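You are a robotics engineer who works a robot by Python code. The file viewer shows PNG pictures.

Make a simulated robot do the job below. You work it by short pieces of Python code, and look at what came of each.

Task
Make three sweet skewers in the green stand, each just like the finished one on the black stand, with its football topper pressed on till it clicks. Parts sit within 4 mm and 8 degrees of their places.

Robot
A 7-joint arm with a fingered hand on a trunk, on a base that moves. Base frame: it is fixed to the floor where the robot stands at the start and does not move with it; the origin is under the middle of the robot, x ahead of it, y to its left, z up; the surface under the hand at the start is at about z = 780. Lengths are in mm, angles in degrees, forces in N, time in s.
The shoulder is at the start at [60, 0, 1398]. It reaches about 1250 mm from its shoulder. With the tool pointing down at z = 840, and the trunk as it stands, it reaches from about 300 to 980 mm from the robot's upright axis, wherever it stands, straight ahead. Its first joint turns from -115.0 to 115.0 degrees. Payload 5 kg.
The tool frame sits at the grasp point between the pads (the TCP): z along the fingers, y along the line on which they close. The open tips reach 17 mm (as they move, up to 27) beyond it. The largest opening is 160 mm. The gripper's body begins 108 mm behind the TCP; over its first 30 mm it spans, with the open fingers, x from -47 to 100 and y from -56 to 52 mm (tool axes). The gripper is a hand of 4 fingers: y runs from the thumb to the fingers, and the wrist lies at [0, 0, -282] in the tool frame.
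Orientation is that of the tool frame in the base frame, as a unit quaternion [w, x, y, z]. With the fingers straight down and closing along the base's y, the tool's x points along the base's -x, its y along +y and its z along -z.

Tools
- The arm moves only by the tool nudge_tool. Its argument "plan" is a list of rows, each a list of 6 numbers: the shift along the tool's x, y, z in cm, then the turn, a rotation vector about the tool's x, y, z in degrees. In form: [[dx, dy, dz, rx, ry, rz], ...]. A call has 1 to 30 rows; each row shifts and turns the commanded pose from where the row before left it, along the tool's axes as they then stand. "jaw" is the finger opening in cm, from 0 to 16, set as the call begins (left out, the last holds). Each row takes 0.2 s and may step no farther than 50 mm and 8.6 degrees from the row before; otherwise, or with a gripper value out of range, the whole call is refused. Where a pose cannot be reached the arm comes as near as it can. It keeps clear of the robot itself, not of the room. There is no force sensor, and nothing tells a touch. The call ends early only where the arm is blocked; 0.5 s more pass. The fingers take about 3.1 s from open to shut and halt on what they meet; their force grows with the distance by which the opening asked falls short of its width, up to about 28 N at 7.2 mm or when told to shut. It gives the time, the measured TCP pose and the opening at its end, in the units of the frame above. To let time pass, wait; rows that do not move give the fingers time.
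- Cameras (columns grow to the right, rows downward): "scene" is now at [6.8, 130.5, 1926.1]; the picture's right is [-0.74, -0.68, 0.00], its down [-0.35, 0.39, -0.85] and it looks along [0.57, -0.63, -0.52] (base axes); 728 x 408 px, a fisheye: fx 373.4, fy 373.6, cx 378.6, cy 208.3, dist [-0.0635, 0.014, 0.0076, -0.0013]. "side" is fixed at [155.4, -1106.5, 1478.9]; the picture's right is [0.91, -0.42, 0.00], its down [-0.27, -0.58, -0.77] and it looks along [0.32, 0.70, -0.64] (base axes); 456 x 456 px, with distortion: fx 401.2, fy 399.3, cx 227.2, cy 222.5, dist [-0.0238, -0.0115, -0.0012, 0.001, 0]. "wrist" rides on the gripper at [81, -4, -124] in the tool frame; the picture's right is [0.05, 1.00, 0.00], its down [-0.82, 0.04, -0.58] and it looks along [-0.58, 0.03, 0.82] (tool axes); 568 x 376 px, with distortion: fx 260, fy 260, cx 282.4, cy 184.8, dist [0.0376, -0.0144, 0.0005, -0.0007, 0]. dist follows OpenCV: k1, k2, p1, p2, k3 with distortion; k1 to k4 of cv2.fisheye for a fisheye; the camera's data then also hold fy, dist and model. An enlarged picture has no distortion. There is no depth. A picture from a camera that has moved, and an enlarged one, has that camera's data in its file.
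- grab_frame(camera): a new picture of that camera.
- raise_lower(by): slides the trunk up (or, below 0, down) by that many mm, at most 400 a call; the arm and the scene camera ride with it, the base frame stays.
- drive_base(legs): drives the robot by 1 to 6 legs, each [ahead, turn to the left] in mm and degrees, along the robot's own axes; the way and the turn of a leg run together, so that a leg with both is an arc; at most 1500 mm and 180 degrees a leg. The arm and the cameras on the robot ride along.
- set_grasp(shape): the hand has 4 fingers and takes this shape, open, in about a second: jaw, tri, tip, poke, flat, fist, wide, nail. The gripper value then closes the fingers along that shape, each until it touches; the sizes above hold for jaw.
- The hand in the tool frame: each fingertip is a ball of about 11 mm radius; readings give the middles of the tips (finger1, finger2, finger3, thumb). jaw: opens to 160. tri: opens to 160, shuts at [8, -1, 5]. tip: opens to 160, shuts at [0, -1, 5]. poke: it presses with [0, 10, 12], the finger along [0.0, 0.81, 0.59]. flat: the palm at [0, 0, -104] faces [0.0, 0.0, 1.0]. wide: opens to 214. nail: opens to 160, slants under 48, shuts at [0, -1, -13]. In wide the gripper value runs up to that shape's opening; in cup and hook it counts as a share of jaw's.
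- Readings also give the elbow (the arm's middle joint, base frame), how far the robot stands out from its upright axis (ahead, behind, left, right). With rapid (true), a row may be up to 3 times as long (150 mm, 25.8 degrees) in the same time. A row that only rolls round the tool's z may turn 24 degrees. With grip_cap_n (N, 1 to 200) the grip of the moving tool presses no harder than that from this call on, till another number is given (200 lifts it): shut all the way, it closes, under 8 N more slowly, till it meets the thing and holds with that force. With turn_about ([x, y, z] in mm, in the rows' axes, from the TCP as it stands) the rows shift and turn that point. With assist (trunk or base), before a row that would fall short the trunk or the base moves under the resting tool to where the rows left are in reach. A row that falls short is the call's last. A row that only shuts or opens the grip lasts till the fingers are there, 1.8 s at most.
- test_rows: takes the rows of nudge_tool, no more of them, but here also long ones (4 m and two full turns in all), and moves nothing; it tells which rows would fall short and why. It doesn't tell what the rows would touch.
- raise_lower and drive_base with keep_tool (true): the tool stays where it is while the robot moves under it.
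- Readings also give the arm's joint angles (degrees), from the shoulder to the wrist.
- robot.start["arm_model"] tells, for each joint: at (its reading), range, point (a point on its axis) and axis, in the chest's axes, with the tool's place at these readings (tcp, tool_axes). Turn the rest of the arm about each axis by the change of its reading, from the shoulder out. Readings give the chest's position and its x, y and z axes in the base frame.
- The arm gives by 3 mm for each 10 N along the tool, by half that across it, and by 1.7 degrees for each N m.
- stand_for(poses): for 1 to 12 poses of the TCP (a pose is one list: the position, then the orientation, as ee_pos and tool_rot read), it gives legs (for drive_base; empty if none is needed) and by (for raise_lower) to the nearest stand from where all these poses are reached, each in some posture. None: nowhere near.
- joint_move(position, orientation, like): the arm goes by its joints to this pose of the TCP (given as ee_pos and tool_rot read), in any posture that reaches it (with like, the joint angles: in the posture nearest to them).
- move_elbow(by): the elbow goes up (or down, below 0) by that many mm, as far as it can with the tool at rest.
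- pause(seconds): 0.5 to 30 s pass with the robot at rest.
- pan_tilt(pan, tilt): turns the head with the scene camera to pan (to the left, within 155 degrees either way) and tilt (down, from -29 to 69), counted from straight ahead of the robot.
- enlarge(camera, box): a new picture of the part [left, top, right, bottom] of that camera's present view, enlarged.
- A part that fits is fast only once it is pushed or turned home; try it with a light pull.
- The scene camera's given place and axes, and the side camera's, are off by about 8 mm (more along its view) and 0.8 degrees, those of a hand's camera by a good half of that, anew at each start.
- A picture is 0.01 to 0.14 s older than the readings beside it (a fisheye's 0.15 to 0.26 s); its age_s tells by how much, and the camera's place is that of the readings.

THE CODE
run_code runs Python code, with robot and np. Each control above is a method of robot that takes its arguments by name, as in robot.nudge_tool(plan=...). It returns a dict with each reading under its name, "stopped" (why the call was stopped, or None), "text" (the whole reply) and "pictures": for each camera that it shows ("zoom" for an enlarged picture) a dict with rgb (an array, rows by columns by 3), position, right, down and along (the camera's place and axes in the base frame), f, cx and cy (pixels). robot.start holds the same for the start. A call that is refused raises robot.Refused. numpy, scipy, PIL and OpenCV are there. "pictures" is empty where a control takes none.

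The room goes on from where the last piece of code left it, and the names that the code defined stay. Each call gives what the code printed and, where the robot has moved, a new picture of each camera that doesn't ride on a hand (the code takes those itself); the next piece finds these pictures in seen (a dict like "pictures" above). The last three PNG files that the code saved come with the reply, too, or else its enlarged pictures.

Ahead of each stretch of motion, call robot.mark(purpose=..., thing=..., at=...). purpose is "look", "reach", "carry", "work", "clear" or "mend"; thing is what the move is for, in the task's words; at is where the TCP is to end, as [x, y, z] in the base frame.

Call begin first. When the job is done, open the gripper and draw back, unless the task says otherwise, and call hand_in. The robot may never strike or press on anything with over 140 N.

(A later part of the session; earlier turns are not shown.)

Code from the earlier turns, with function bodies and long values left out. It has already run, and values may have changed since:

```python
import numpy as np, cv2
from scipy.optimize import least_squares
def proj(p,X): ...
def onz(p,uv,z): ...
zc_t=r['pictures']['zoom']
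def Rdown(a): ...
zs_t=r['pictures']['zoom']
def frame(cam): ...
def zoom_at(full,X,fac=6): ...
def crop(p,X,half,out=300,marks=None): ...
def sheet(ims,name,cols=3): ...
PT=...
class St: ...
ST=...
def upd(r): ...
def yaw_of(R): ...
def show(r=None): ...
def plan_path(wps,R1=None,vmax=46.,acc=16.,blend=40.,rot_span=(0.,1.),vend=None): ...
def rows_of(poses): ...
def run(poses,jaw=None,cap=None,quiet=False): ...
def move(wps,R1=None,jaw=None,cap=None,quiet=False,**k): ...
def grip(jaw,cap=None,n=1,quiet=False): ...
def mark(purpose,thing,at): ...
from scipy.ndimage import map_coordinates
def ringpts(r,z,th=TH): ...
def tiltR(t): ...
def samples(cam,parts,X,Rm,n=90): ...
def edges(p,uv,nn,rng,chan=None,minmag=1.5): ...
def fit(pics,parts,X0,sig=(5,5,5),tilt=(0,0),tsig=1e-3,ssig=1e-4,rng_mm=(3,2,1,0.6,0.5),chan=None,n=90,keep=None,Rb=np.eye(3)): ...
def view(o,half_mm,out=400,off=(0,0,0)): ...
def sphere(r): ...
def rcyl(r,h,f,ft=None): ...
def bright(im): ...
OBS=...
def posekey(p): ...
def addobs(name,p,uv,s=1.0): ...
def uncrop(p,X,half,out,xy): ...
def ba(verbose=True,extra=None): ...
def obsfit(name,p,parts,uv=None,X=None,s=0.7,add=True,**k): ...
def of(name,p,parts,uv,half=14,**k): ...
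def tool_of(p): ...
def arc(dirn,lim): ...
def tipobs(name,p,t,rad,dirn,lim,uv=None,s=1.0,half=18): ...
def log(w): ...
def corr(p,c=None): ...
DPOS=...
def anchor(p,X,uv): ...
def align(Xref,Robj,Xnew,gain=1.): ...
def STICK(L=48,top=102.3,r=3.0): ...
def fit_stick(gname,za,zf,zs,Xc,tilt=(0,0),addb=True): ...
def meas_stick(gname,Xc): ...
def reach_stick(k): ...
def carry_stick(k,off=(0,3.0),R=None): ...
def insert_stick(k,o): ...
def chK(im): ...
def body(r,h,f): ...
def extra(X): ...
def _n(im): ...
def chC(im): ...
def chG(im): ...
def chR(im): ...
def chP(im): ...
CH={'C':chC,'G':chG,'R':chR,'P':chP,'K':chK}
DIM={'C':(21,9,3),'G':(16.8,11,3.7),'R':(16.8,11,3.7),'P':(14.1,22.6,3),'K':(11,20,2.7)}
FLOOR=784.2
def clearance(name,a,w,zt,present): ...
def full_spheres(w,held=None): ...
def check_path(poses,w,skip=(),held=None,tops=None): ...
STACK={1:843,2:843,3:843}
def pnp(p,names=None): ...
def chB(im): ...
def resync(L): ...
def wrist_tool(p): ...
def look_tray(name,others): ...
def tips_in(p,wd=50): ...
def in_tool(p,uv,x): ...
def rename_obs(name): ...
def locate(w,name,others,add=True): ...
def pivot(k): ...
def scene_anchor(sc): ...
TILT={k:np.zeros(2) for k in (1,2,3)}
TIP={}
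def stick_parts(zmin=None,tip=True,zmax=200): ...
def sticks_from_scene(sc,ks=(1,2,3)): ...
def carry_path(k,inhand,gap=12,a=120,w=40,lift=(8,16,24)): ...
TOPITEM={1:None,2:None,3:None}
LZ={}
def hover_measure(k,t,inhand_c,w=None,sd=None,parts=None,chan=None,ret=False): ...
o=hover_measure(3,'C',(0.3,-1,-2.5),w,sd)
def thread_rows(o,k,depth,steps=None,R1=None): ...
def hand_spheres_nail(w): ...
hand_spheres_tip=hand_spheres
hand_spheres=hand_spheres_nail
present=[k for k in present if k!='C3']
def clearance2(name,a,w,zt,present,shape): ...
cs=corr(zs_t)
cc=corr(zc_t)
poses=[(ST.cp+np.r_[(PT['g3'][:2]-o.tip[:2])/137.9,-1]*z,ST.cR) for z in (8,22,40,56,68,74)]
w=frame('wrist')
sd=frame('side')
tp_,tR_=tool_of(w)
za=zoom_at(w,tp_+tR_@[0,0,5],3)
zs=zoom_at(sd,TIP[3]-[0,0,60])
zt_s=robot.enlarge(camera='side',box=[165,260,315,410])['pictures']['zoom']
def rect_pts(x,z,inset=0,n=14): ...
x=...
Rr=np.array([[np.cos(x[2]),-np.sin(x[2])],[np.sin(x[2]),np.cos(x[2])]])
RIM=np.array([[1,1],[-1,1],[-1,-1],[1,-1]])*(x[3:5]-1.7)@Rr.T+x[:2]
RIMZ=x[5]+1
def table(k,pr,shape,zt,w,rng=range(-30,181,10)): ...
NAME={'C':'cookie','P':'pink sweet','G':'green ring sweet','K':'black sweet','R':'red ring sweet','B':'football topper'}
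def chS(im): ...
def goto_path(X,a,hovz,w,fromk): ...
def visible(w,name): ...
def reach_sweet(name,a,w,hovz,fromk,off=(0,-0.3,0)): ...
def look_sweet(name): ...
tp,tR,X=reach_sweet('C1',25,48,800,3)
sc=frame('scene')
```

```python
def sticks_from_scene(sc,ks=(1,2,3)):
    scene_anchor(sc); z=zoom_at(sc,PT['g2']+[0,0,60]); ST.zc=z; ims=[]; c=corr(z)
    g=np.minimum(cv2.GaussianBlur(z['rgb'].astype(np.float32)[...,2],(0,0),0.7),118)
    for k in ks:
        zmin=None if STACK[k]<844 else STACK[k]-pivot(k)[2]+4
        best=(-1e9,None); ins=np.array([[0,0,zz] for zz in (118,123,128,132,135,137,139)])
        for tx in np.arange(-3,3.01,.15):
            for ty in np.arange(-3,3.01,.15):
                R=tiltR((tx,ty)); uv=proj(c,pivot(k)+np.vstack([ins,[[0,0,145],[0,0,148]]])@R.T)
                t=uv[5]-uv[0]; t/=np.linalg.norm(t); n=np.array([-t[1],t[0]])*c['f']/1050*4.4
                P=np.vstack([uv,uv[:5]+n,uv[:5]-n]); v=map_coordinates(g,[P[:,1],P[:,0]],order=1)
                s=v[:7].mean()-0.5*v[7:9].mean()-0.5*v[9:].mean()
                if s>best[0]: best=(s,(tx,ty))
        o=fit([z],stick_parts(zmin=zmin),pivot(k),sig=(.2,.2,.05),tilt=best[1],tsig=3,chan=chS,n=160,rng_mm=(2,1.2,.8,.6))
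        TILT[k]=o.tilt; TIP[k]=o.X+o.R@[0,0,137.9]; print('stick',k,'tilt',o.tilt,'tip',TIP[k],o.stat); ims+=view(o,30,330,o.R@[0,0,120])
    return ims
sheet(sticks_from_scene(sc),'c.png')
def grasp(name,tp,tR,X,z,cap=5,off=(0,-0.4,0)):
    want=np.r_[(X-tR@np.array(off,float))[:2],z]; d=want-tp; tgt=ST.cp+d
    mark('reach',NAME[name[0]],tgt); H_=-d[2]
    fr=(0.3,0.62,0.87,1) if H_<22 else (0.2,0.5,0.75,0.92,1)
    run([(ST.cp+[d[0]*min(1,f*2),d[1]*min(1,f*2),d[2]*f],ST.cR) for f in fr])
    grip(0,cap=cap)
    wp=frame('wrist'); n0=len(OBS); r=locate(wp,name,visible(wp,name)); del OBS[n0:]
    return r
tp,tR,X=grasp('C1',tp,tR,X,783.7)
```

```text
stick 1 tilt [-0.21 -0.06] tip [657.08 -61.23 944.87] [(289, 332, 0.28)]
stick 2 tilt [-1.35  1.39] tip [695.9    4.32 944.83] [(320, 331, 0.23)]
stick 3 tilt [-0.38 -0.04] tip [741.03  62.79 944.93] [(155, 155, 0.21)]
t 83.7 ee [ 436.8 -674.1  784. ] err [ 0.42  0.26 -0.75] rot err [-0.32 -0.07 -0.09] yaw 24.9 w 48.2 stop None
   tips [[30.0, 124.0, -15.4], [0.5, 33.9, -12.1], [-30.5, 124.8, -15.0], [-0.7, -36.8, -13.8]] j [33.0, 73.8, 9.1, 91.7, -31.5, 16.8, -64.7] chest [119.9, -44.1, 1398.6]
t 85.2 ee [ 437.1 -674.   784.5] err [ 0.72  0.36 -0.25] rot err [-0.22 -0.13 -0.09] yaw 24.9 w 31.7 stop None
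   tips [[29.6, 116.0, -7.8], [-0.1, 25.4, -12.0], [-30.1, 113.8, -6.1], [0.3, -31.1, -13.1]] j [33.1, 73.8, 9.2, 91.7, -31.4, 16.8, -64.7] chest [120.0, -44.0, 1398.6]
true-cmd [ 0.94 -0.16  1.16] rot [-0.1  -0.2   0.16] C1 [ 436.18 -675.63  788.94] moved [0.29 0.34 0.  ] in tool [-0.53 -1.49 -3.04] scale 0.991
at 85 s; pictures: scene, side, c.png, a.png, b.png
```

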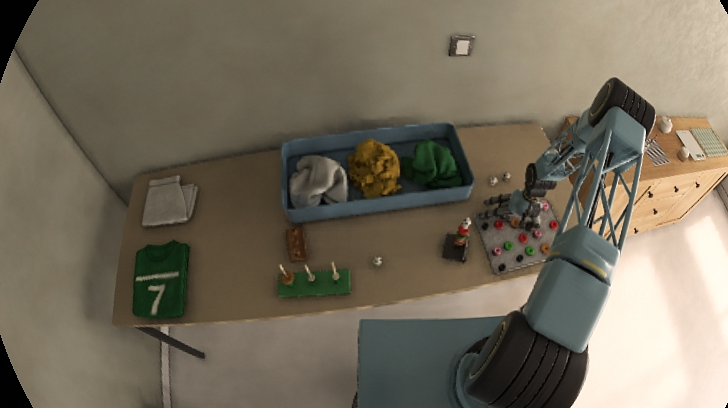

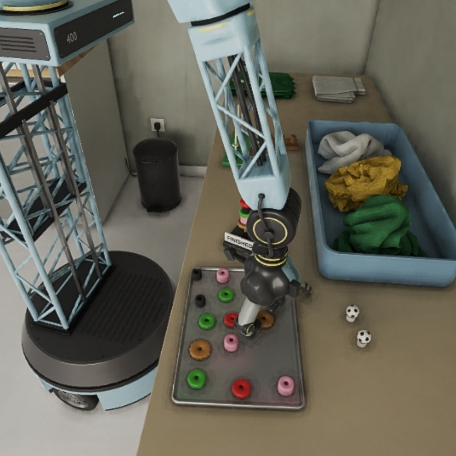

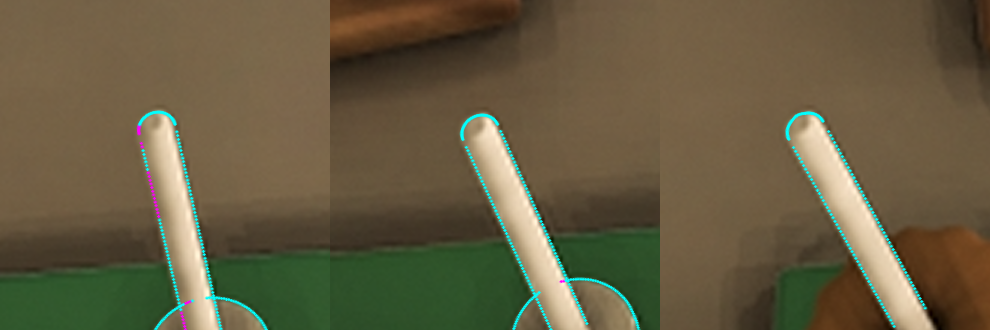

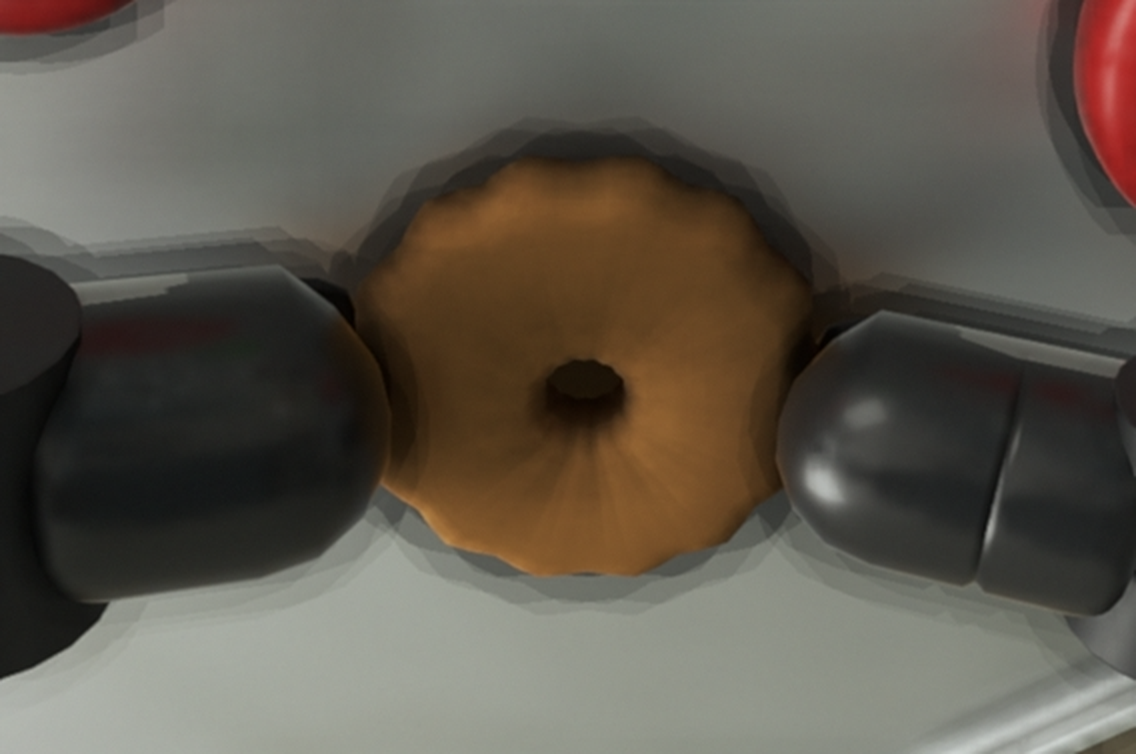

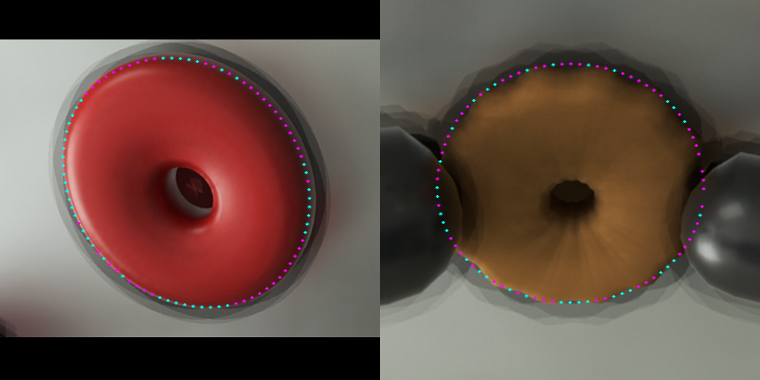

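```python
BIAS=np.array([1.0,0,0])     # side+head minus head alone
def carry_path(k,inhand,gap=11,a=120,w=40,R1=None,rad=21):
    R1=Rdown(a) if R1 is None else R1
    tgt=TIP[k]+BIAS+[0,0,gap]-R1@np.array(inhand,float)-[0.8,0.3,-0.6]; keep=ST.cp.copy()
    lift=[(keep+[0,0,z],ST.cR) for z in (7,15,24)]; p0=lift[-1][0]
    u=(tgt[:2]-p0[:2]); u/=np.linalg.norm(u)
    for d in (130,100,70,40,10,0):
      for zc in (max(tgt[2]+25,1008),max(tgt[2]+25,1025)):
        ST.cp=p0
        poses=lift+plan_path([np.r_[p0[:2],p0[2]+65],np.r_[p0[:2]+u*d,zc],np.r_[tgt[:2],zc],tgt],R1,blend=[45,110,35],vmax=48,acc=14,vend=9,rot_span=(0.12,0.85))
        ST.cp=keep
        ck=check_path(poses,w,held=(rad,inhand[2]),skip=(k,))
        if min(ck['sample'],ck['bstand'])>=16: print(len(poses),'rows; lead',d,zc,ck); return poses,tgt
    raise RuntimeError(str(ck))
def carry(name,k,cen,**kw):
    t=name[0]; cen=np.array(cen,float); low=cen+[0,0,DIM[t][1]/2]
    poses,tgt=carry_path(k,low,rad=DIM[t][0],**kw); mark('carry',NAME[t],tgt); run(poses)
    present.remove(name); w=frame('wrist'); log(w)
    return hover_measure(k,t,cen,w)
o=carry('C1',2,tR.T@(X-tp))
```

```text
26 rows; lead 100 1025 {'sample': 20, 'bstand': 90, 'stick1': 50, 'stack1': 112, 'stick3': 47, 'stack3': 103}
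t 90.9 ee [695.6   5.5 957.9] err [0.7  0.45 0.  ] rot err [ 0.03 -0.11  0.02] yaw 120.0 w 30.5 stop None
   tips [[30.2, 100.1, 1.1], [-0.1, 25.4, -12.0], [-30.1, 99.8, 1.6], [0.8, -29.7, -13.9]] j [-33.7, 51.9, 17.4, 119.6, -55.1, 16.6, -61.0] chest [120.2, -43.9, 1398.1]
stick tilt [-0.81  1.42] tip [697.31   4.33 944.28] vs head [ 1.41  0.01 -0.55] [(241, 334, 0.54), (273, 282, 0.28)]
wrist shift [0.99 1.64 0.  ] [(268, 285, 0.27)]
held [696.16   4.6  959.85] in tool [-0.01 -1.1  -3.55] tilt [1.16 1.98] [(50, 160, 0.59), (72, 160, 0.47)] hole-tip [-1.24  0.12 11.07]  true-cmd [ 0.71  0.51 -1.6 ]
at 91 s; pictures: scene, side, a.png
```

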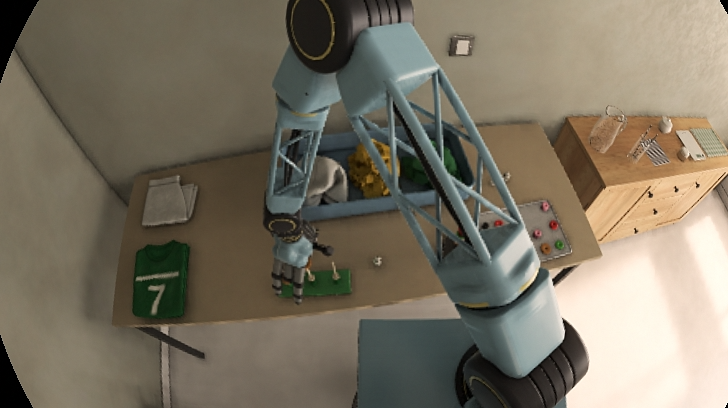

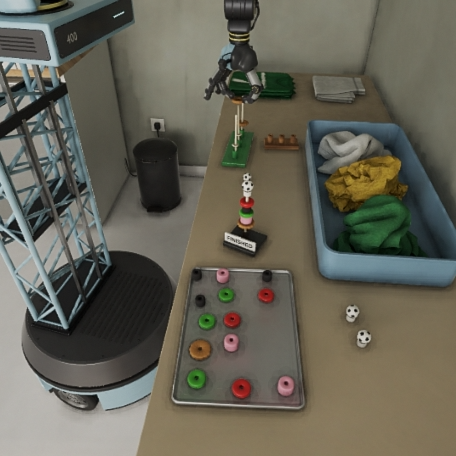

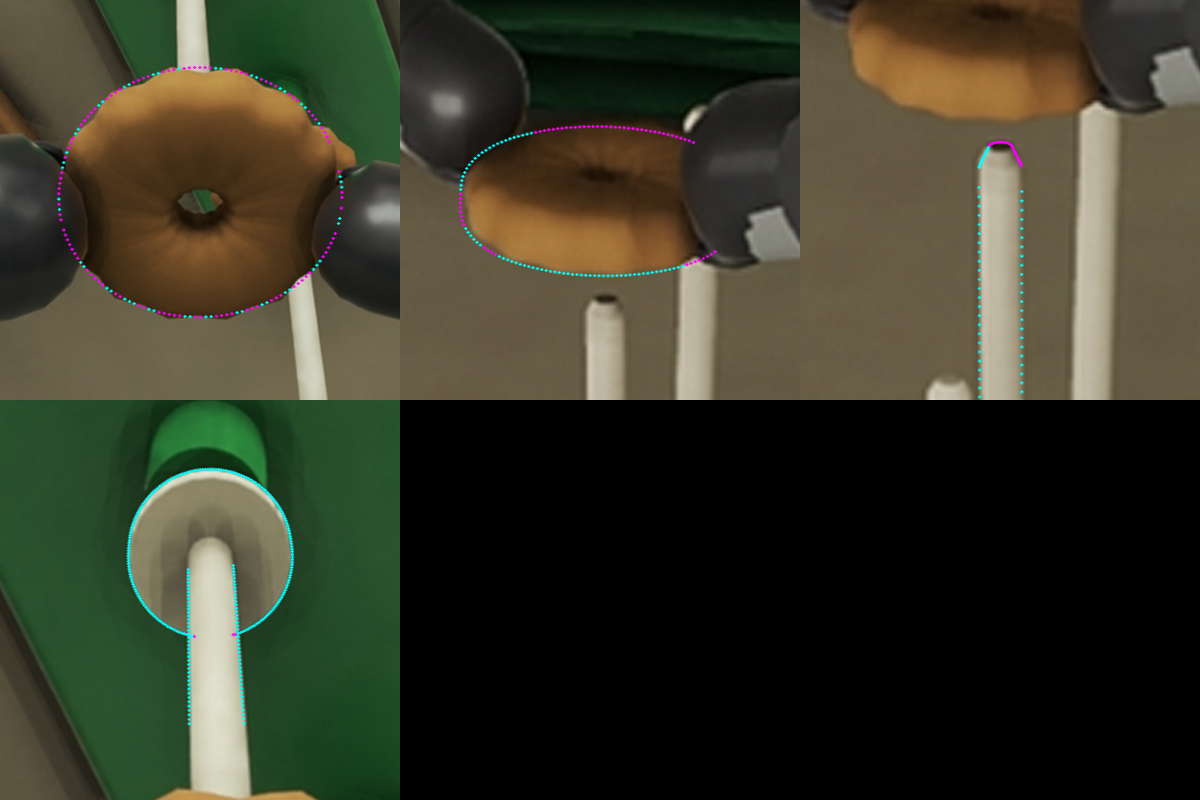

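```python
def in_hand(w,t,cen):
    DPOS.pop(posekey(w),None); tp_,tR_=tool_of(w); X0=tp_+tR_@cen; z=zoom_at(w,X0,3.2)
    o=fit([z],body(*DIM[t]),X0,sig=(3,3,.01),chan=CH[t],n=160,rng_mm=(4,2.5,1.5,1,.7)); return tR_.T@(o.X-tp_),z,o
def place(o,k,t,w_open,drop,maxdepth=87):
    w=frame('wrist'); sh=DPOS.get(posekey(w),0); tp_,tR_=tool_of(w); cen=tR_.T@(o.X-tp_-sh); c0,_,_=in_hand(w,t,cen)
    depth=min(o.tip[2]-STACK[k]-drop,maxdepth); d1=min(13,depth)
    poses=thread_rows(o,k,d1); ax=np.r_[(PT['g%d'%k][:2]-o.tip[:2])/137.9,-1]; end=poses[-1][0]+ax*(depth-d1)
    mark('carry',NAME[t],end); run(poses)
    w=frame('wrist'); c1,z,_=in_hand(w,t,cen); print('shift in hand',c1-c0)
    ims=[z['rgb']]
    if np.linalg.norm(c1-c0)>1.5 or ST.p[2]-ST.cp[2]>4:
        sheet(ims+[zoom_at(frame('side'),TIP[k])['rgb']],'a.png'); raise RuntimeError('not threaded?')
    if depth-d1>1: move([end],vmax=18,acc=8,vend=6)
    mark('clear',NAME[t],end); grip(w_open)
    w=frame('wrist'); tp_,tR_=tool_of(w); sd=frame('side')
    ims+=[zoom_at(w,tp_+tR_@[0,0,8],3)['rgb'],zoom_at(sd,TIP[k]-[0,0,55])['rgb']]; sheet(ims,'a.png')
    STACK[k]=LZ[t]+DIM[t][1]/2; TOPITEM[k]=t
place(o,2,'C',48,2)
```

```text
t 92.7 ee [695.8   3.9 932.4] err [-0.58 -0.63 -1.43] rot err [ 0.03 -0.11  0.02] yaw 120.0 w 30.5 stop None
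   tips [[30.2, 100.1, 1.1], [-0.1, 25.4, -12.0], [-30.1, 99.8, 1.6], [0.8, -29.7, -13.9]] j [-35.7, 54.3, 14.9, 118.4, -56.4, 14.4, -59.5] chest [120.2, -43.6, 1398.1]
shift in hand [-0.04 -0.02  0.  ]
t 94.2 ee [698.1   2.3 859.7] err [ 0.37  0.01 -0.13] rot err [ 0.03 -0.11  0.02] yaw 120.0 w 30.5 stop None
   tips [[30.2, 100.1, 1.1], [-0.1, 25.4, -12.0], [-30.1, 99.8, 1.6], [0.8, -29.7, -13.9]] j [-41.4, 61.9, 7.8, 114.1, -59.1, 8.0, -55.6] chest [120.3, -43.6, 1398.1]
t 95.7 ee [698.1   2.5 859.7] err [ 0.37  0.21 -0.13] rot err [ 0.03 -0.11  0.13] yaw 120.1 w 48.5 stop None
   tips [[30.2, 123.1, -12.9], [0.9, 35.1, -10.1], [-29.8, 123.9, -13.9], [0.4, -35.9, -14.1]] j [-41.5, 61.9, 7.7, 114.1, -59.1, 7.9, -55.6] chest [120.2, -43.7, 1398.1]
at 96 s; pictures: scene, side, a.png
```

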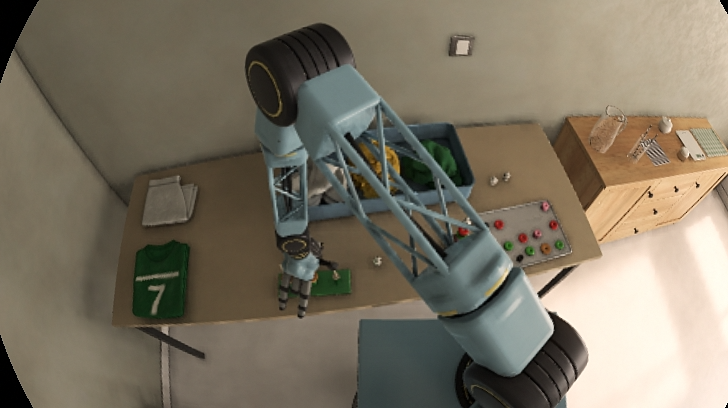

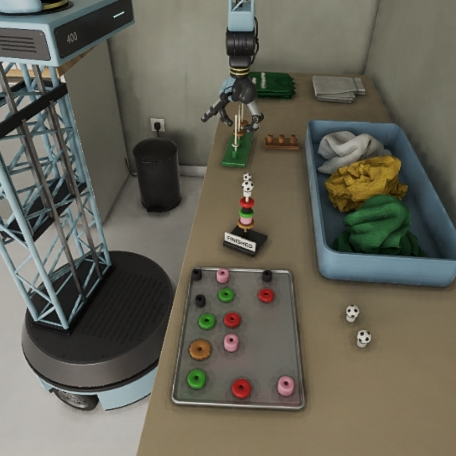

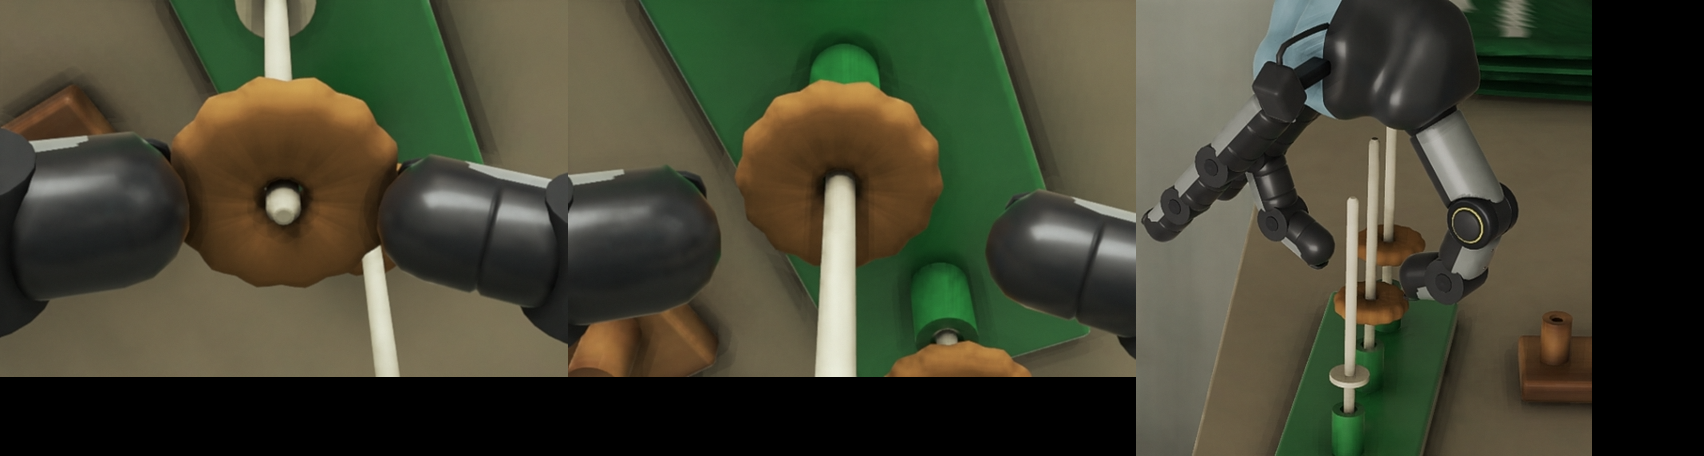

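```python
table('C2',present,'nail',784.3,48,range(100,122,3))
poses,hov=goto_path(PT['C2'],110,800,48,2)
t=robot.test_rows(plan=rows_of(poses)); print(t['text'])
if 'every row is in reach' in t['text']:
    tp,tR,X=reach_sweet('C2',110,48,800,2)
    sc=frame('scene'); sheet(sticks_from_scene(sc),'c.png')
```

```text
C2 100:10G3/6/-7 103:12G3/5/-5 106:14G3/4/-0 109:16G3/3/5 112:18G3/2/9 115:20G3/1/14 118:19P2/0/19 121:17P2/-0/23
26 rows; lead 150 1008 {'sample': 38, 'bstand': 175, 'stick1': 32, 'stack1': 41, 'stick3': 25, 'stack3': 39}
every row is in reach
fingertips at the last pose, as now bent (base frame): [[219.0, -585.0, 812.0], [277.0, -657.0, 810.0], [275.0, -563.0, 813.0], [301.0, -724.0, 814.0]]
26 rows; lead 150 1008 {'sample': 38, 'bstand': 175, 'stick1': 32, 'stack1': 41, 'stick3': 25, 'stack3': 39}
t 101.4 ee [ 288.1 -689.3  800.1] err [ 0.64 -0.18  0.1 ] rot err [ 0.06 -0.34  0.39] yaw 110.4 w 48.5 stop None
   tips [[29.8, 124.6, -15.5], [0.9, 35.1, -10.1], [-29.8, 123.9, -13.9], [0.4, -35.9, -14.1]] j [53.2, 72.3, 17.1, 98.0, -57.9, 18.9, -141.3] chest [120.1, -43.5, 1396.6]
others ['G3']
true-cmd [ 0.47 -1.1  -0.06] rot [ 0.06 -0.22  0.35] C2 [ 287.43 -689.28  788.95] moved [-0.13  0.12  0.  ] in tool [ 0.18  1.05 10.99] scale 0.997
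stick 1 tilt [-0.22 -0.06] tip [657.2  -61.26 944.87] [(290, 332, 0.26)]
stick 2 tilt [-0.04  0.07] tip [699.84   0.72 944.93] [(148, 154, 0.25)]
stick 3 tilt [-0.37  0.  ] tip [741.05  62.87 944.93] [(148, 155, 0.24)]
at 101 s; pictures: scene, side, a.png, b.png, c.png
```

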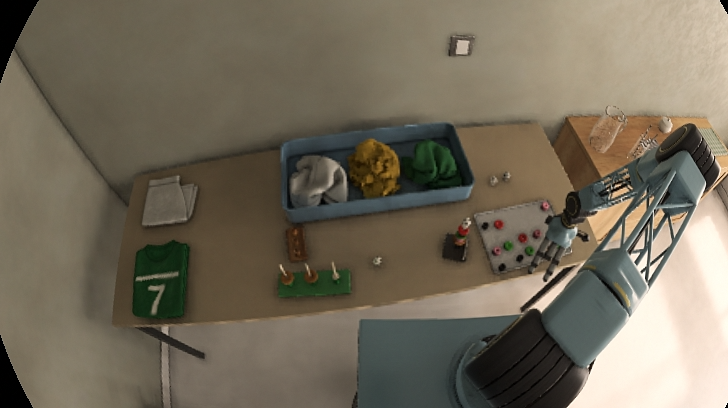

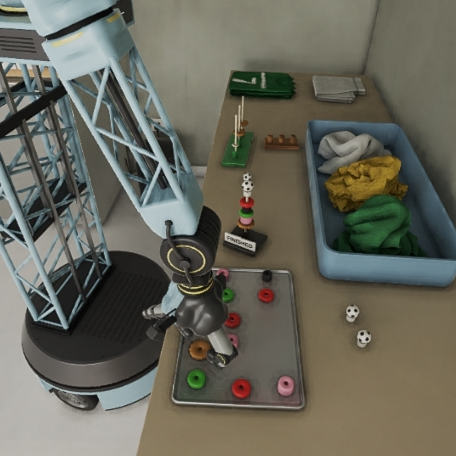

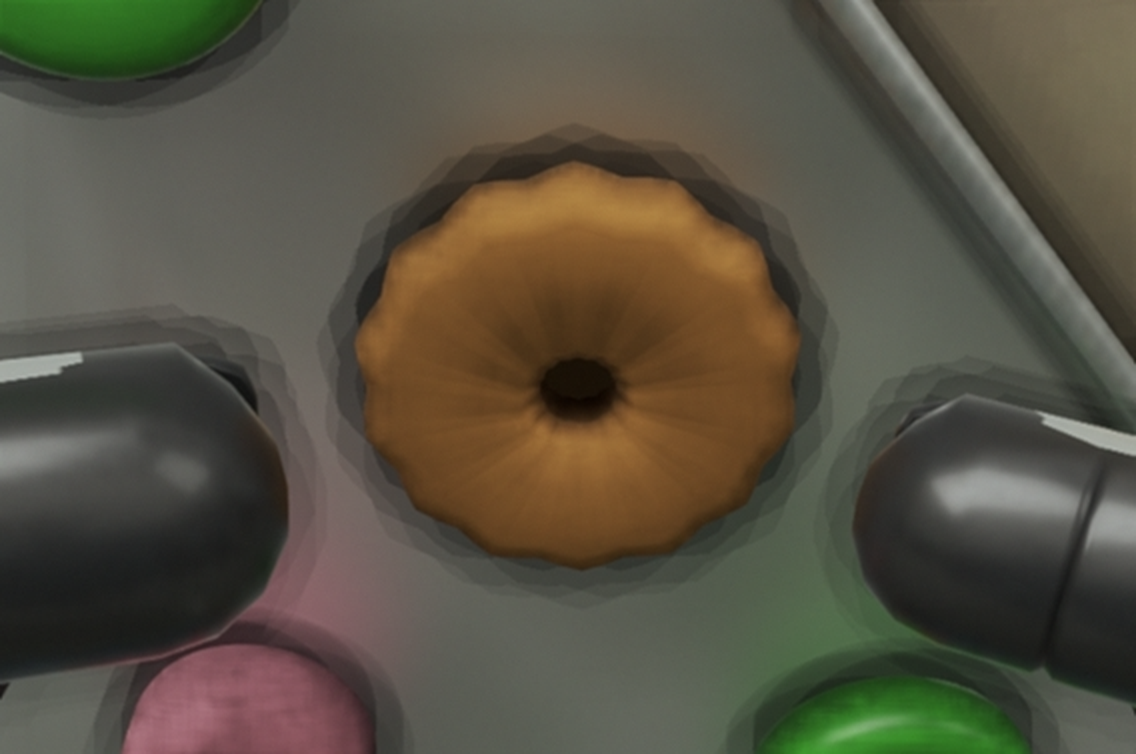

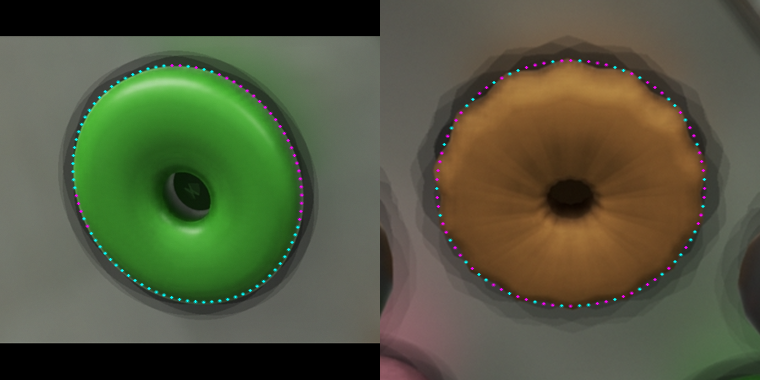

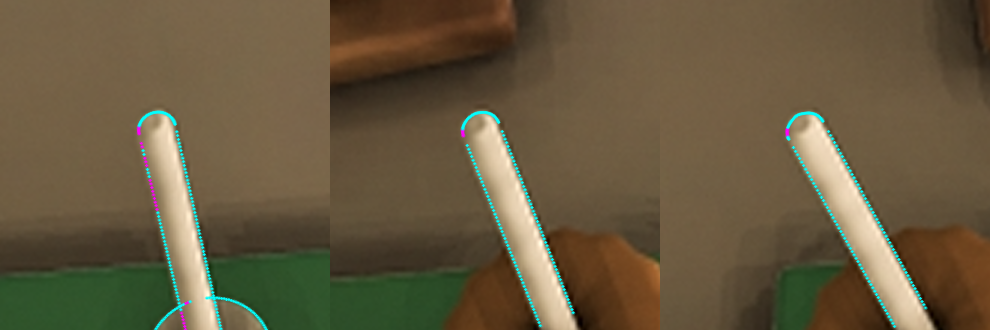

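```python
tp,tR,X=grasp('C2',tp,tR,X,783.5)
```

```text
t 102.7 ee [ 286.4 -688.1  783.7] err [-0.43 -0.29  0.14] rot err [ 0.06 -0.34  0.39] yaw 110.4 w 48.8 stop None
   tips [[29.8, 124.6, -15.5], [0.4, 33.9, -12.6], [-29.8, 123.9, -13.9], [0.4, -35.9, -14.1]] j [52.6, 74.0, 16.3, 96.8, -58.3, 18.2, -140.8] chest [120.1, -43.6, 1396.6]
t 104.2 ee [ 286.5 -688.   784.2] err [-0.33 -0.19  0.64] rot err [-0.05 -0.36  0.39] yaw 110.4 w 33.0 stop None
   tips [[29.4, 113.5, -6.1], [0.0, 25.9, -12.1], [-29.6, 113.0, -6.1], [-0.5, -29.7, -14.2]] j [52.5, 73.9, 16.3, 96.9, -58.3, 18.0, -140.7] chest [120.1, -43.4, 1396.7]
true-cmd [ 1.05 -1.36  0.32] rot [-0.09 -0.29  0.27] C2 [ 287.82 -690.07  788.95] moved [ 0.26 -0.67  0.  ] in tool [ 0.34 -0.84 -5.07] scale 0.993
at 104 s; pictures: scene, side, a.png, b.png
```

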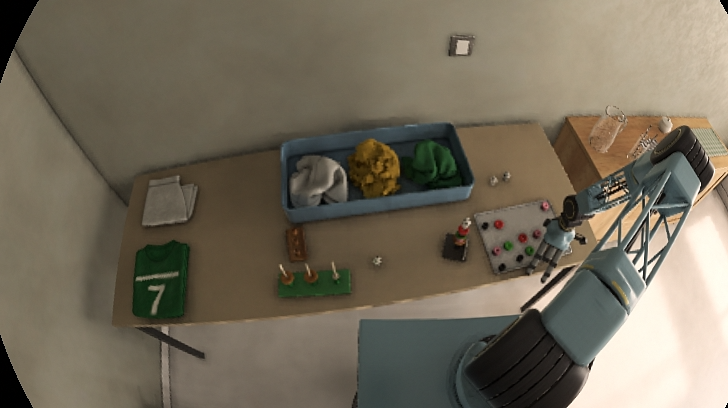

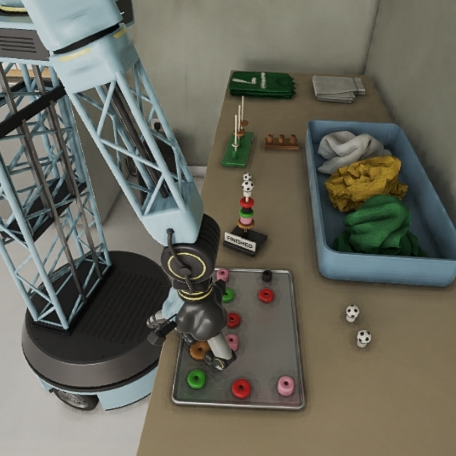

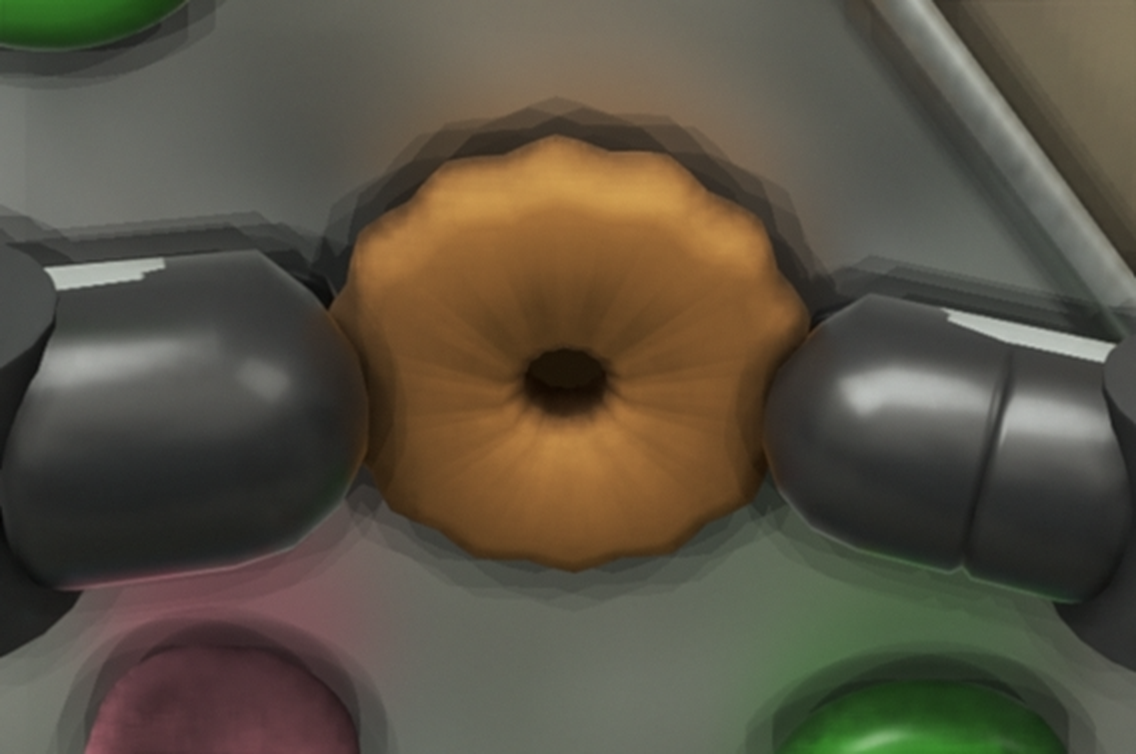

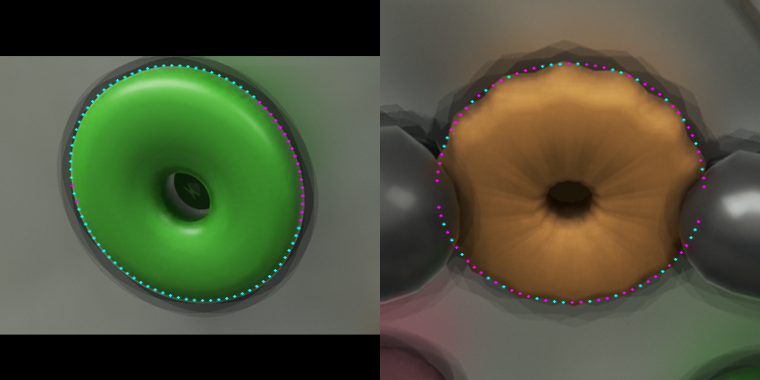

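```python
o=carry('C2',1,tR.T@(X-tp))
```

```text
25 rows; lead 130 1008 {'sample': 39, 'bstand': 166, 'stick2': 48, 'stack2': 101, 'stick3': 91, 'stack3': 120}
t 109.8 ee [657.2 -59.  956.2] err [-0.07  1.67  0.3 ] rot err [0.11 0.03 0.02] yaw 120.0 w 31.5 stop None
   tips [[30.0, 100.9, 2.1], [0.1, 24.9, -11.9], [-30.1, 100.4, 1.8], [-0.5, -29.7, -14.2]] j [-16.6, 54.2, 28.4, 125.6, -81.2, 22.9, -45.1] chest [120.0, -43.5, 1398.1]
stick tilt [0.08 0.01] tip [658.28 -61.27 944.61] vs head [ 1.08 -0.01 -0.26] [(292, 334, 0.36), (233, 283, 0.45)]
wrist shift [-1.35  0.43  0.  ] [(268, 286, 0.17)]
held [657.46 -60.59 958.16] in tool [ 0.47 -0.83 -3.08] tilt [0.95 1.91] [(54, 160, 0.57), (118, 160, 0.45)] hole-tip [-0.89  0.53  9.05]  true-cmd [ 0.18  1.04 -0.82]
at 110 s; pictures: scene, side, a.png
```

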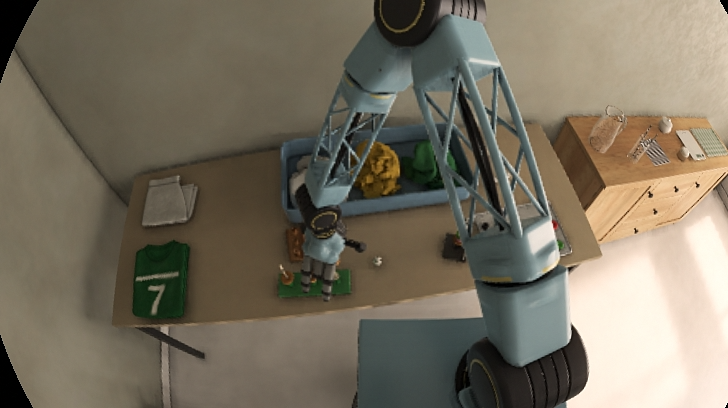

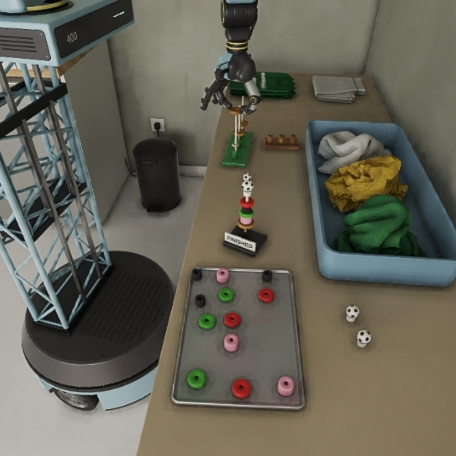

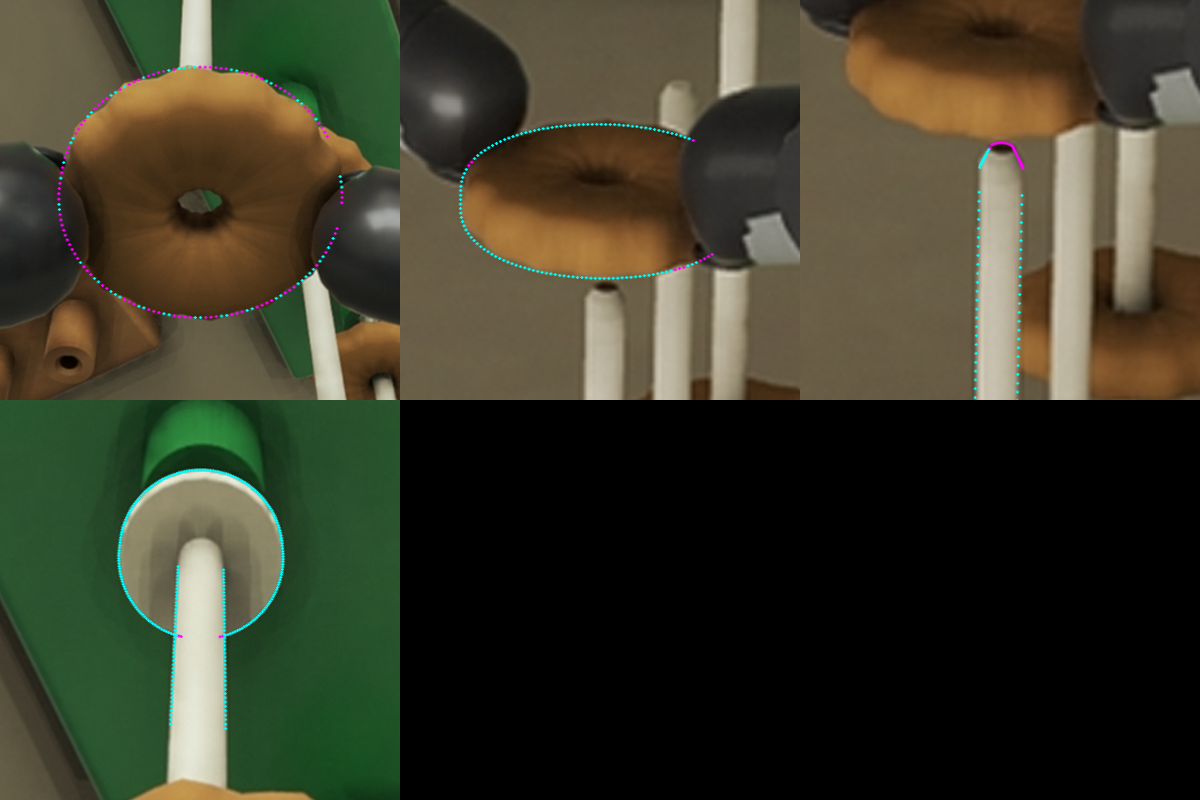

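```python
place(o,1,'C',48,2)
def best_yaw(k,pr,shape,zt,w):
    out=[]
    for a in range(-40,151,5):
        c=clearance2(k,a,w,zt,pr,shape); out.append((round(min(c[0],c[2]+3,c[3]+4),1),a,c[1],round(c[0]),round(c[2]),round(c[3])))
    return sorted(out,reverse=True)[:6]
pr=list(present)
for k in ['P2','P1','P3','G1','G2','G3','K2','K3','K1','R1','R2','R3']:
    t=k[0]; w=2*DIM[t][0]+7; zt={'P':788.5,'K':787,'G':784,'R':784}[t]
    print(k,'nail',best_yaw(k,pr,'nail',zt,w))
    if t in 'PK': print(k,'tip ',best_yaw(k,pr,'tip',zt+17.5,w))
    pr.remove(k)
```

```text
t 111.5 ee [659.3 -61.4 934.1] err [ 1.17 -0.13  0.25] rot err [ 0.14 -0.08  0.02] yaw 120.0 w 31.5 stop None
   tips [[30.0, 100.9, 2.1], [0.1, 24.9, -11.9], [-30.1, 100.4, 1.8], [-0.5, -29.7, -14.2]] j [-18.1, 56.4, 26.3, 124.4, -84.8, 21.6, -41.9] chest [120.0, -43.7, 1398.1]
shift in hand [ 0.02  0.06 -0.  ]
t 113.1 ee [658.7 -60.9 857.9] err [ 0.77  0.77 -1.95] rot err [0.11 0.03 0.02] yaw 120.0 w 31.5 stop None
   tips [[30.0, 100.9, 2.1], [0.1, 24.9, -11.9], [-30.1, 100.4, 1.8], [-0.5, -29.7, -14.2]] j [-20.5, 64.8, 22.6, 120.1, -98.4, 20.6, -30.1] chest [120.1, -43.7, 1397.9]
t 114.6 ee [658.9 -60.8 858.4] err [ 0.97  0.87 -1.45] rot err [ 0.14 -0.08  0.02] yaw 120.0 w 48.2 stop None
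   tips [[30.4, 123.8, -13.8], [0.2, 34.5, -12.6], [-30.0, 124.2, -14.1], [0.8, -36.7, -14.3]] j [-20.5, 64.8, 22.7, 120.1, -98.5, 20.6, -30.0] chest [120.0, -43.6, 1397.9]
P2 nail [(np.float64(9.0), 5, 'R1', 16, 47, 5), (np.float64(7.9), 35, 'R2', 8, 64, 37), (np.float64(7.4), 0, 'R1', 26, 45, 3), (np.float64(7.0), -25, 'G2', 27, 40, 3), (np.float64(6.9), -30, 'G2', 24, 40, 3), (np.float64(6.6), 10, 'R1', 7, 49, 8)]
P2 tip  [(np.float64(26.0), 150, 'G2', 28, 51, 22), (np.float64(24.2), 145, 'G2', 26, 51, 20), (np.float64(22.8), 5, 'R2', 23, 51, 19), (np.float64(22.4), 140, 'G2', 23, 51, 18), (np.float64(21.9), 0, 'R2', 25, 49, 18), (np.float64(21.7), -25, 'G2', 29, 45, 18)]
P1 nail [(np.float64(9.0), 120, 'G1', 11, 6, 22), (np.float64(7.8), 125, 'K1', 8, 8, 24), (np.float64(7.5), 115, 'G1', 8, 4, 21), (np.float64(5.8), 110, 'G1', 6, 3, 22), (np.float64(4.7), 130, 'K1', 5, 10, 26), (np.float64(3.5), 105, 'G1', 3, 2, 25)]
P1 tip  [(np.float64(10.5), 125, 'K1', 11, 7, 43), (np.float64(9.0), 130, 'K1', 9, 9, 44), (np.float64(8.7), 120, 'G1', 11, 6, 41), (np.float64(7.2), 115, 'G1', 9, 4, 41), (np.float64(7.0), 135, 'K1', 7, 11, 44), (np.float64(6.3), -5, 'K1', 6, 10, 19)]
P3 nail [(np.float64(6.7), 20, 'R3', 29, 4, 10), (np.float64(5.8), 25, 'R3', 32, 3, 2), (np.float64(5.7), 100, 'R2', 31, 3, 60), (np.float64(5.6), 15, 'R3', 25, 3, 18), (np.float64(5.0), 105, 'R2', 25, 2, 69), (np.float64(4.7), 95, 'R2', 29, 2, 51)]
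P3 tip  [(np.float64(6.5), 25, 'R3', 34, 3, 23), (np.float64(6.4), 20, 'R3', 31, 3, 29), (np.float64(6.3), 100, 'R2', 38, 3, 71), (np.float64(5.6), 105, 'R2', 33, 3, 78), (np.float64(5.5), 30, 'R3', 37, 3, 18), (np.float64(5.4), 95, 'R2', 36, 2, 62)]
G1 nail [(np.float64(8.2), 145, 'K3', 8, 25, 6), (np.float64(5.7), 140, 'K1', 6, 26, 2), (np.float64(5.6), 110, 'K1', 7, 37, 2), (np.float64(4.4), 50, 'stand', 4, 23, 4), (np.float64(4.3), 150, 'K3', 4, 25, 9), (np.float64(2.1), 105, 'K1', 3, 34, -2)]
G2 nail [(np.float64(15.8), 35, 'R2', 16, 15, 20), (np.float64(14.5), 40, 'K3', 15, 18, 18), (np.float64(10.9), 45, 'K3', 11, 21, 17), (np.float64(7.3), 50, 'K3', 7, 25, 17), (np.float64(6.8), 30, 'R1', 7, 12, 24), (np.float64(5.5), 120, 'R2', 5, 6, 14)]
G3 nail [(np.float64(6.9), 110, 'R3', 22, 4, 6), (np.float64(5.8), 115, 'R3', 18, 3, 14), (np.float64(4.5), 120, 'R3', 14, 2, 22), (np.float64(4.2), 15, 'R2', 5, 1, 68), (np.float64(3.5), 125, 'R3', 11, 1, 29), (np.float64(3.5), 35, 'R2', 4, 0, 52)]
K2 nail [(np.float64(15.0), -25, 'R1', 30, 12, 39), (np.float64(14.0), -20, 'R1', 27, 11, 39), (np.float64(14.0), -30, 'R1', 32, 11, 38), (np.float64(12.1), 145, 'K1', 15, 9, 9), (np.float64(12.0), -15, 'R1', 25, 9, 39), (np.float64(11.9), -35, 'R1', 31, 9, 34)]
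K2 tip  [(np.float64(15.8), -25, 'R1', 30, 13, 54), (np.float64(15.4), 150, 'K1', 24, 12, 17), (np.float64(14.3), -30, 'R1', 32, 11, 53), (np.float64(13.8), -20, 'R1', 28, 11, 53), (np.float64(13.4), 145, 'K1', 20, 10, 22), (np.float64(12.2), -35, 'R1', 31, 9, 50)]
K3 nail [(np.float64(6.5), 105, 'R2', 16, 4, 9), (np.float64(5.6), 110, 'R2', 14, 3, 17), (np.float64(4.9), 100, 'K1', 16, 5, 1), (np.float64(4.6), 115, 'R2', 13, 2, 25), (np.float64(3.7), 120, 'R2', 12, 1, 33), (np.float64(3.0), 125, 'R2', 12, 0, 40)]
K3 tip  [(np.float64(19.8), 65, 'K1', 20, 18, 19), (np.float64(19.1), 60, 'K1', 21, 16, 19), (np.float64(18.7), 70, 'K1', 19, 16, 21), (np.float64(16.9), 55, 'K1', 23, 14, 17), (np.float64(16.7), 75, 'K1', 19, 14, 21), (np.float64(14.8), 50, 'K1', 25, 12, 16)]
K1 nail [(np.float64(5.7), -20, 'stand', 20, 3, 4), (np.float64(5.7), -35, 'R1', 14, 3, 3), (np.float64(5.5), -15, 'stand', 10, 2, 12), (np.float64(5.4), -40, 'R1', 19, 2, 12), (np.float64(5.3), 150, 'stand', 72, 2, 75), (np.float64(5.1), 145, 'stand', 77, 2, 73)]
K1 tip  [(np.float64(6.3), -25, 'R1', 24, 3, 16), (np.float64(6.3), -30, 'R1', 22, 3, 15), (np.float64(6.1), -20, 'stand', 20, 3, 19), (np.float64(6.1), -35, 'R1', 23, 3, 19), (np.float64(5.9), -15, 'stand', 10, 3, 25), (np.float64(5.8), -40, 'R1', 27, 3, 25)]
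R1 nail [(np.float64(16.9), 25, 'R2', 21, 20, 13), (np.float64(16.2), 30, 'R2', 22, 23, 12), (np.float64(13.8), 0, 'R2', 24, 11, 11), (np.float64(12.9), -5, 'R2', 27, 10, 17), (np.float64(12.8), 20, 'R2', 20, 18, 9), (np.float64(12.3), -10, 'R2', 30, 9, 23)]
R2 nail [(np.float64(24.7), 25, 'stand', 72, 55, 21), (np.float64(21.3), 30, 'stand', 67, 58, 17), (np.float64(18.5), 20, 'stand', 80, 51, 14), (np.float64(18.2), 35, 'stand', 62, 62, 14), (np.float64(16.9), 65, 'stand', 61, 82, 13), (np.float64(16.5), 60, 'stand', 64, 82, 12)]
R3 nail [(np.float64(1.5), 120, 'B3', 205, 0, -3), (np.float64(1.5), 115, 'B3', 211, -1, -1), (np.float64(0.6), 125, 'B3', 199, 2, -3), (np.float64(0.1), 110, 'B3', 217, -3, 2), (np.float64(-0.5), 130, 'B3', 194, 4, -4), (np.float64(-0.7), 145, 'B3', 180, 13, -5)]
at 115 s; pictures: scene, side, a.png
```

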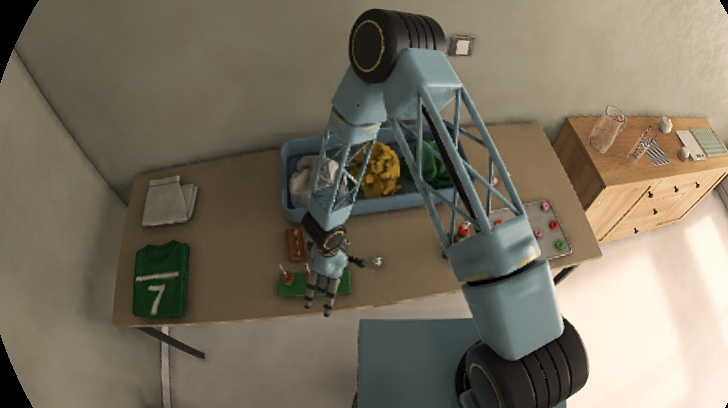

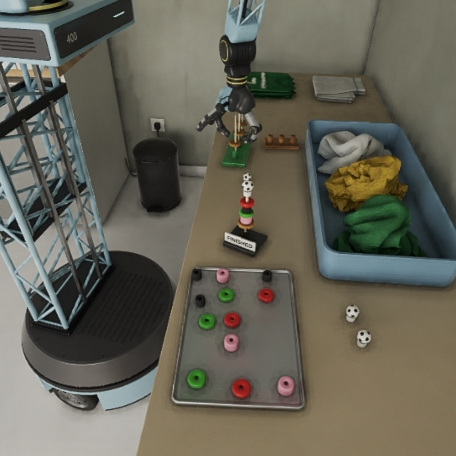

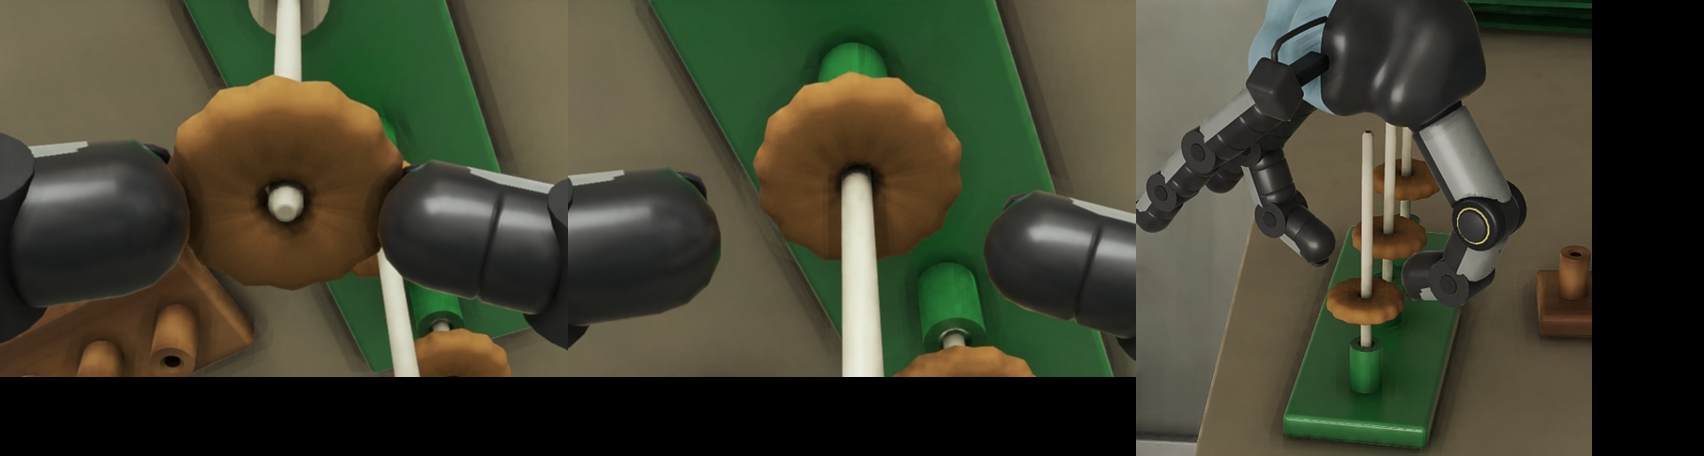

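```python
tp,tR,X=reach_sweet('P2',35,37,814,1)
sc=frame('scene'); sheet(sticks_from_scene(sc),'c.png')
```

```text
24 rows; lead 150 1008 {'sample': 20, 'bstand': 117, 'stick2': 23, 'stack2': 38, 'stick3': 84, 'stack3': 81}
t 120.0 ee [ 349.4 -702.4  813.4] err [ 1.31  1.31 -0.6 ] rot err [-0.   -0.26 -0.03] yaw 35.0 w 37.3 stop None
   tips [[30.2, 125.1, -15.7], [0.0, 29.2, -11.2], [-31.2, 123.7, -15.1], [-0.1, -31.5, -14.1]] j [49.2, 72.3, 19.3, 94.7, -53.6, 22.7, -66.3] chest [119.6, -44.0, 1397.8]
others ['G1', 'G2', 'R2', 'G3']
true-cmd [ 0.44 -0.2   0.3 ] rot [ 0.01 -0.38  0.01] P2 [ 347.74 -703.71  795.6 ] moved [-0.1   0.17  0.  ] in tool [ 0.68 -0.63 18.69] scale 1.001
stick 1 tilt [-0.58  0.09] tip [656.74 -61.29 944.88] [(133, 155, 0.27)]
stick 2 tilt [-0.19  0.08] tip [699.47   0.72 944.93] [(154, 154, 0.18)]
stick 3 tilt [-0.43 -0.01] tip [740.9   62.9  944.93] [(150, 155, 0.26)]
at 120 s; pictures: scene, side, a.png, b.png, c.png
```

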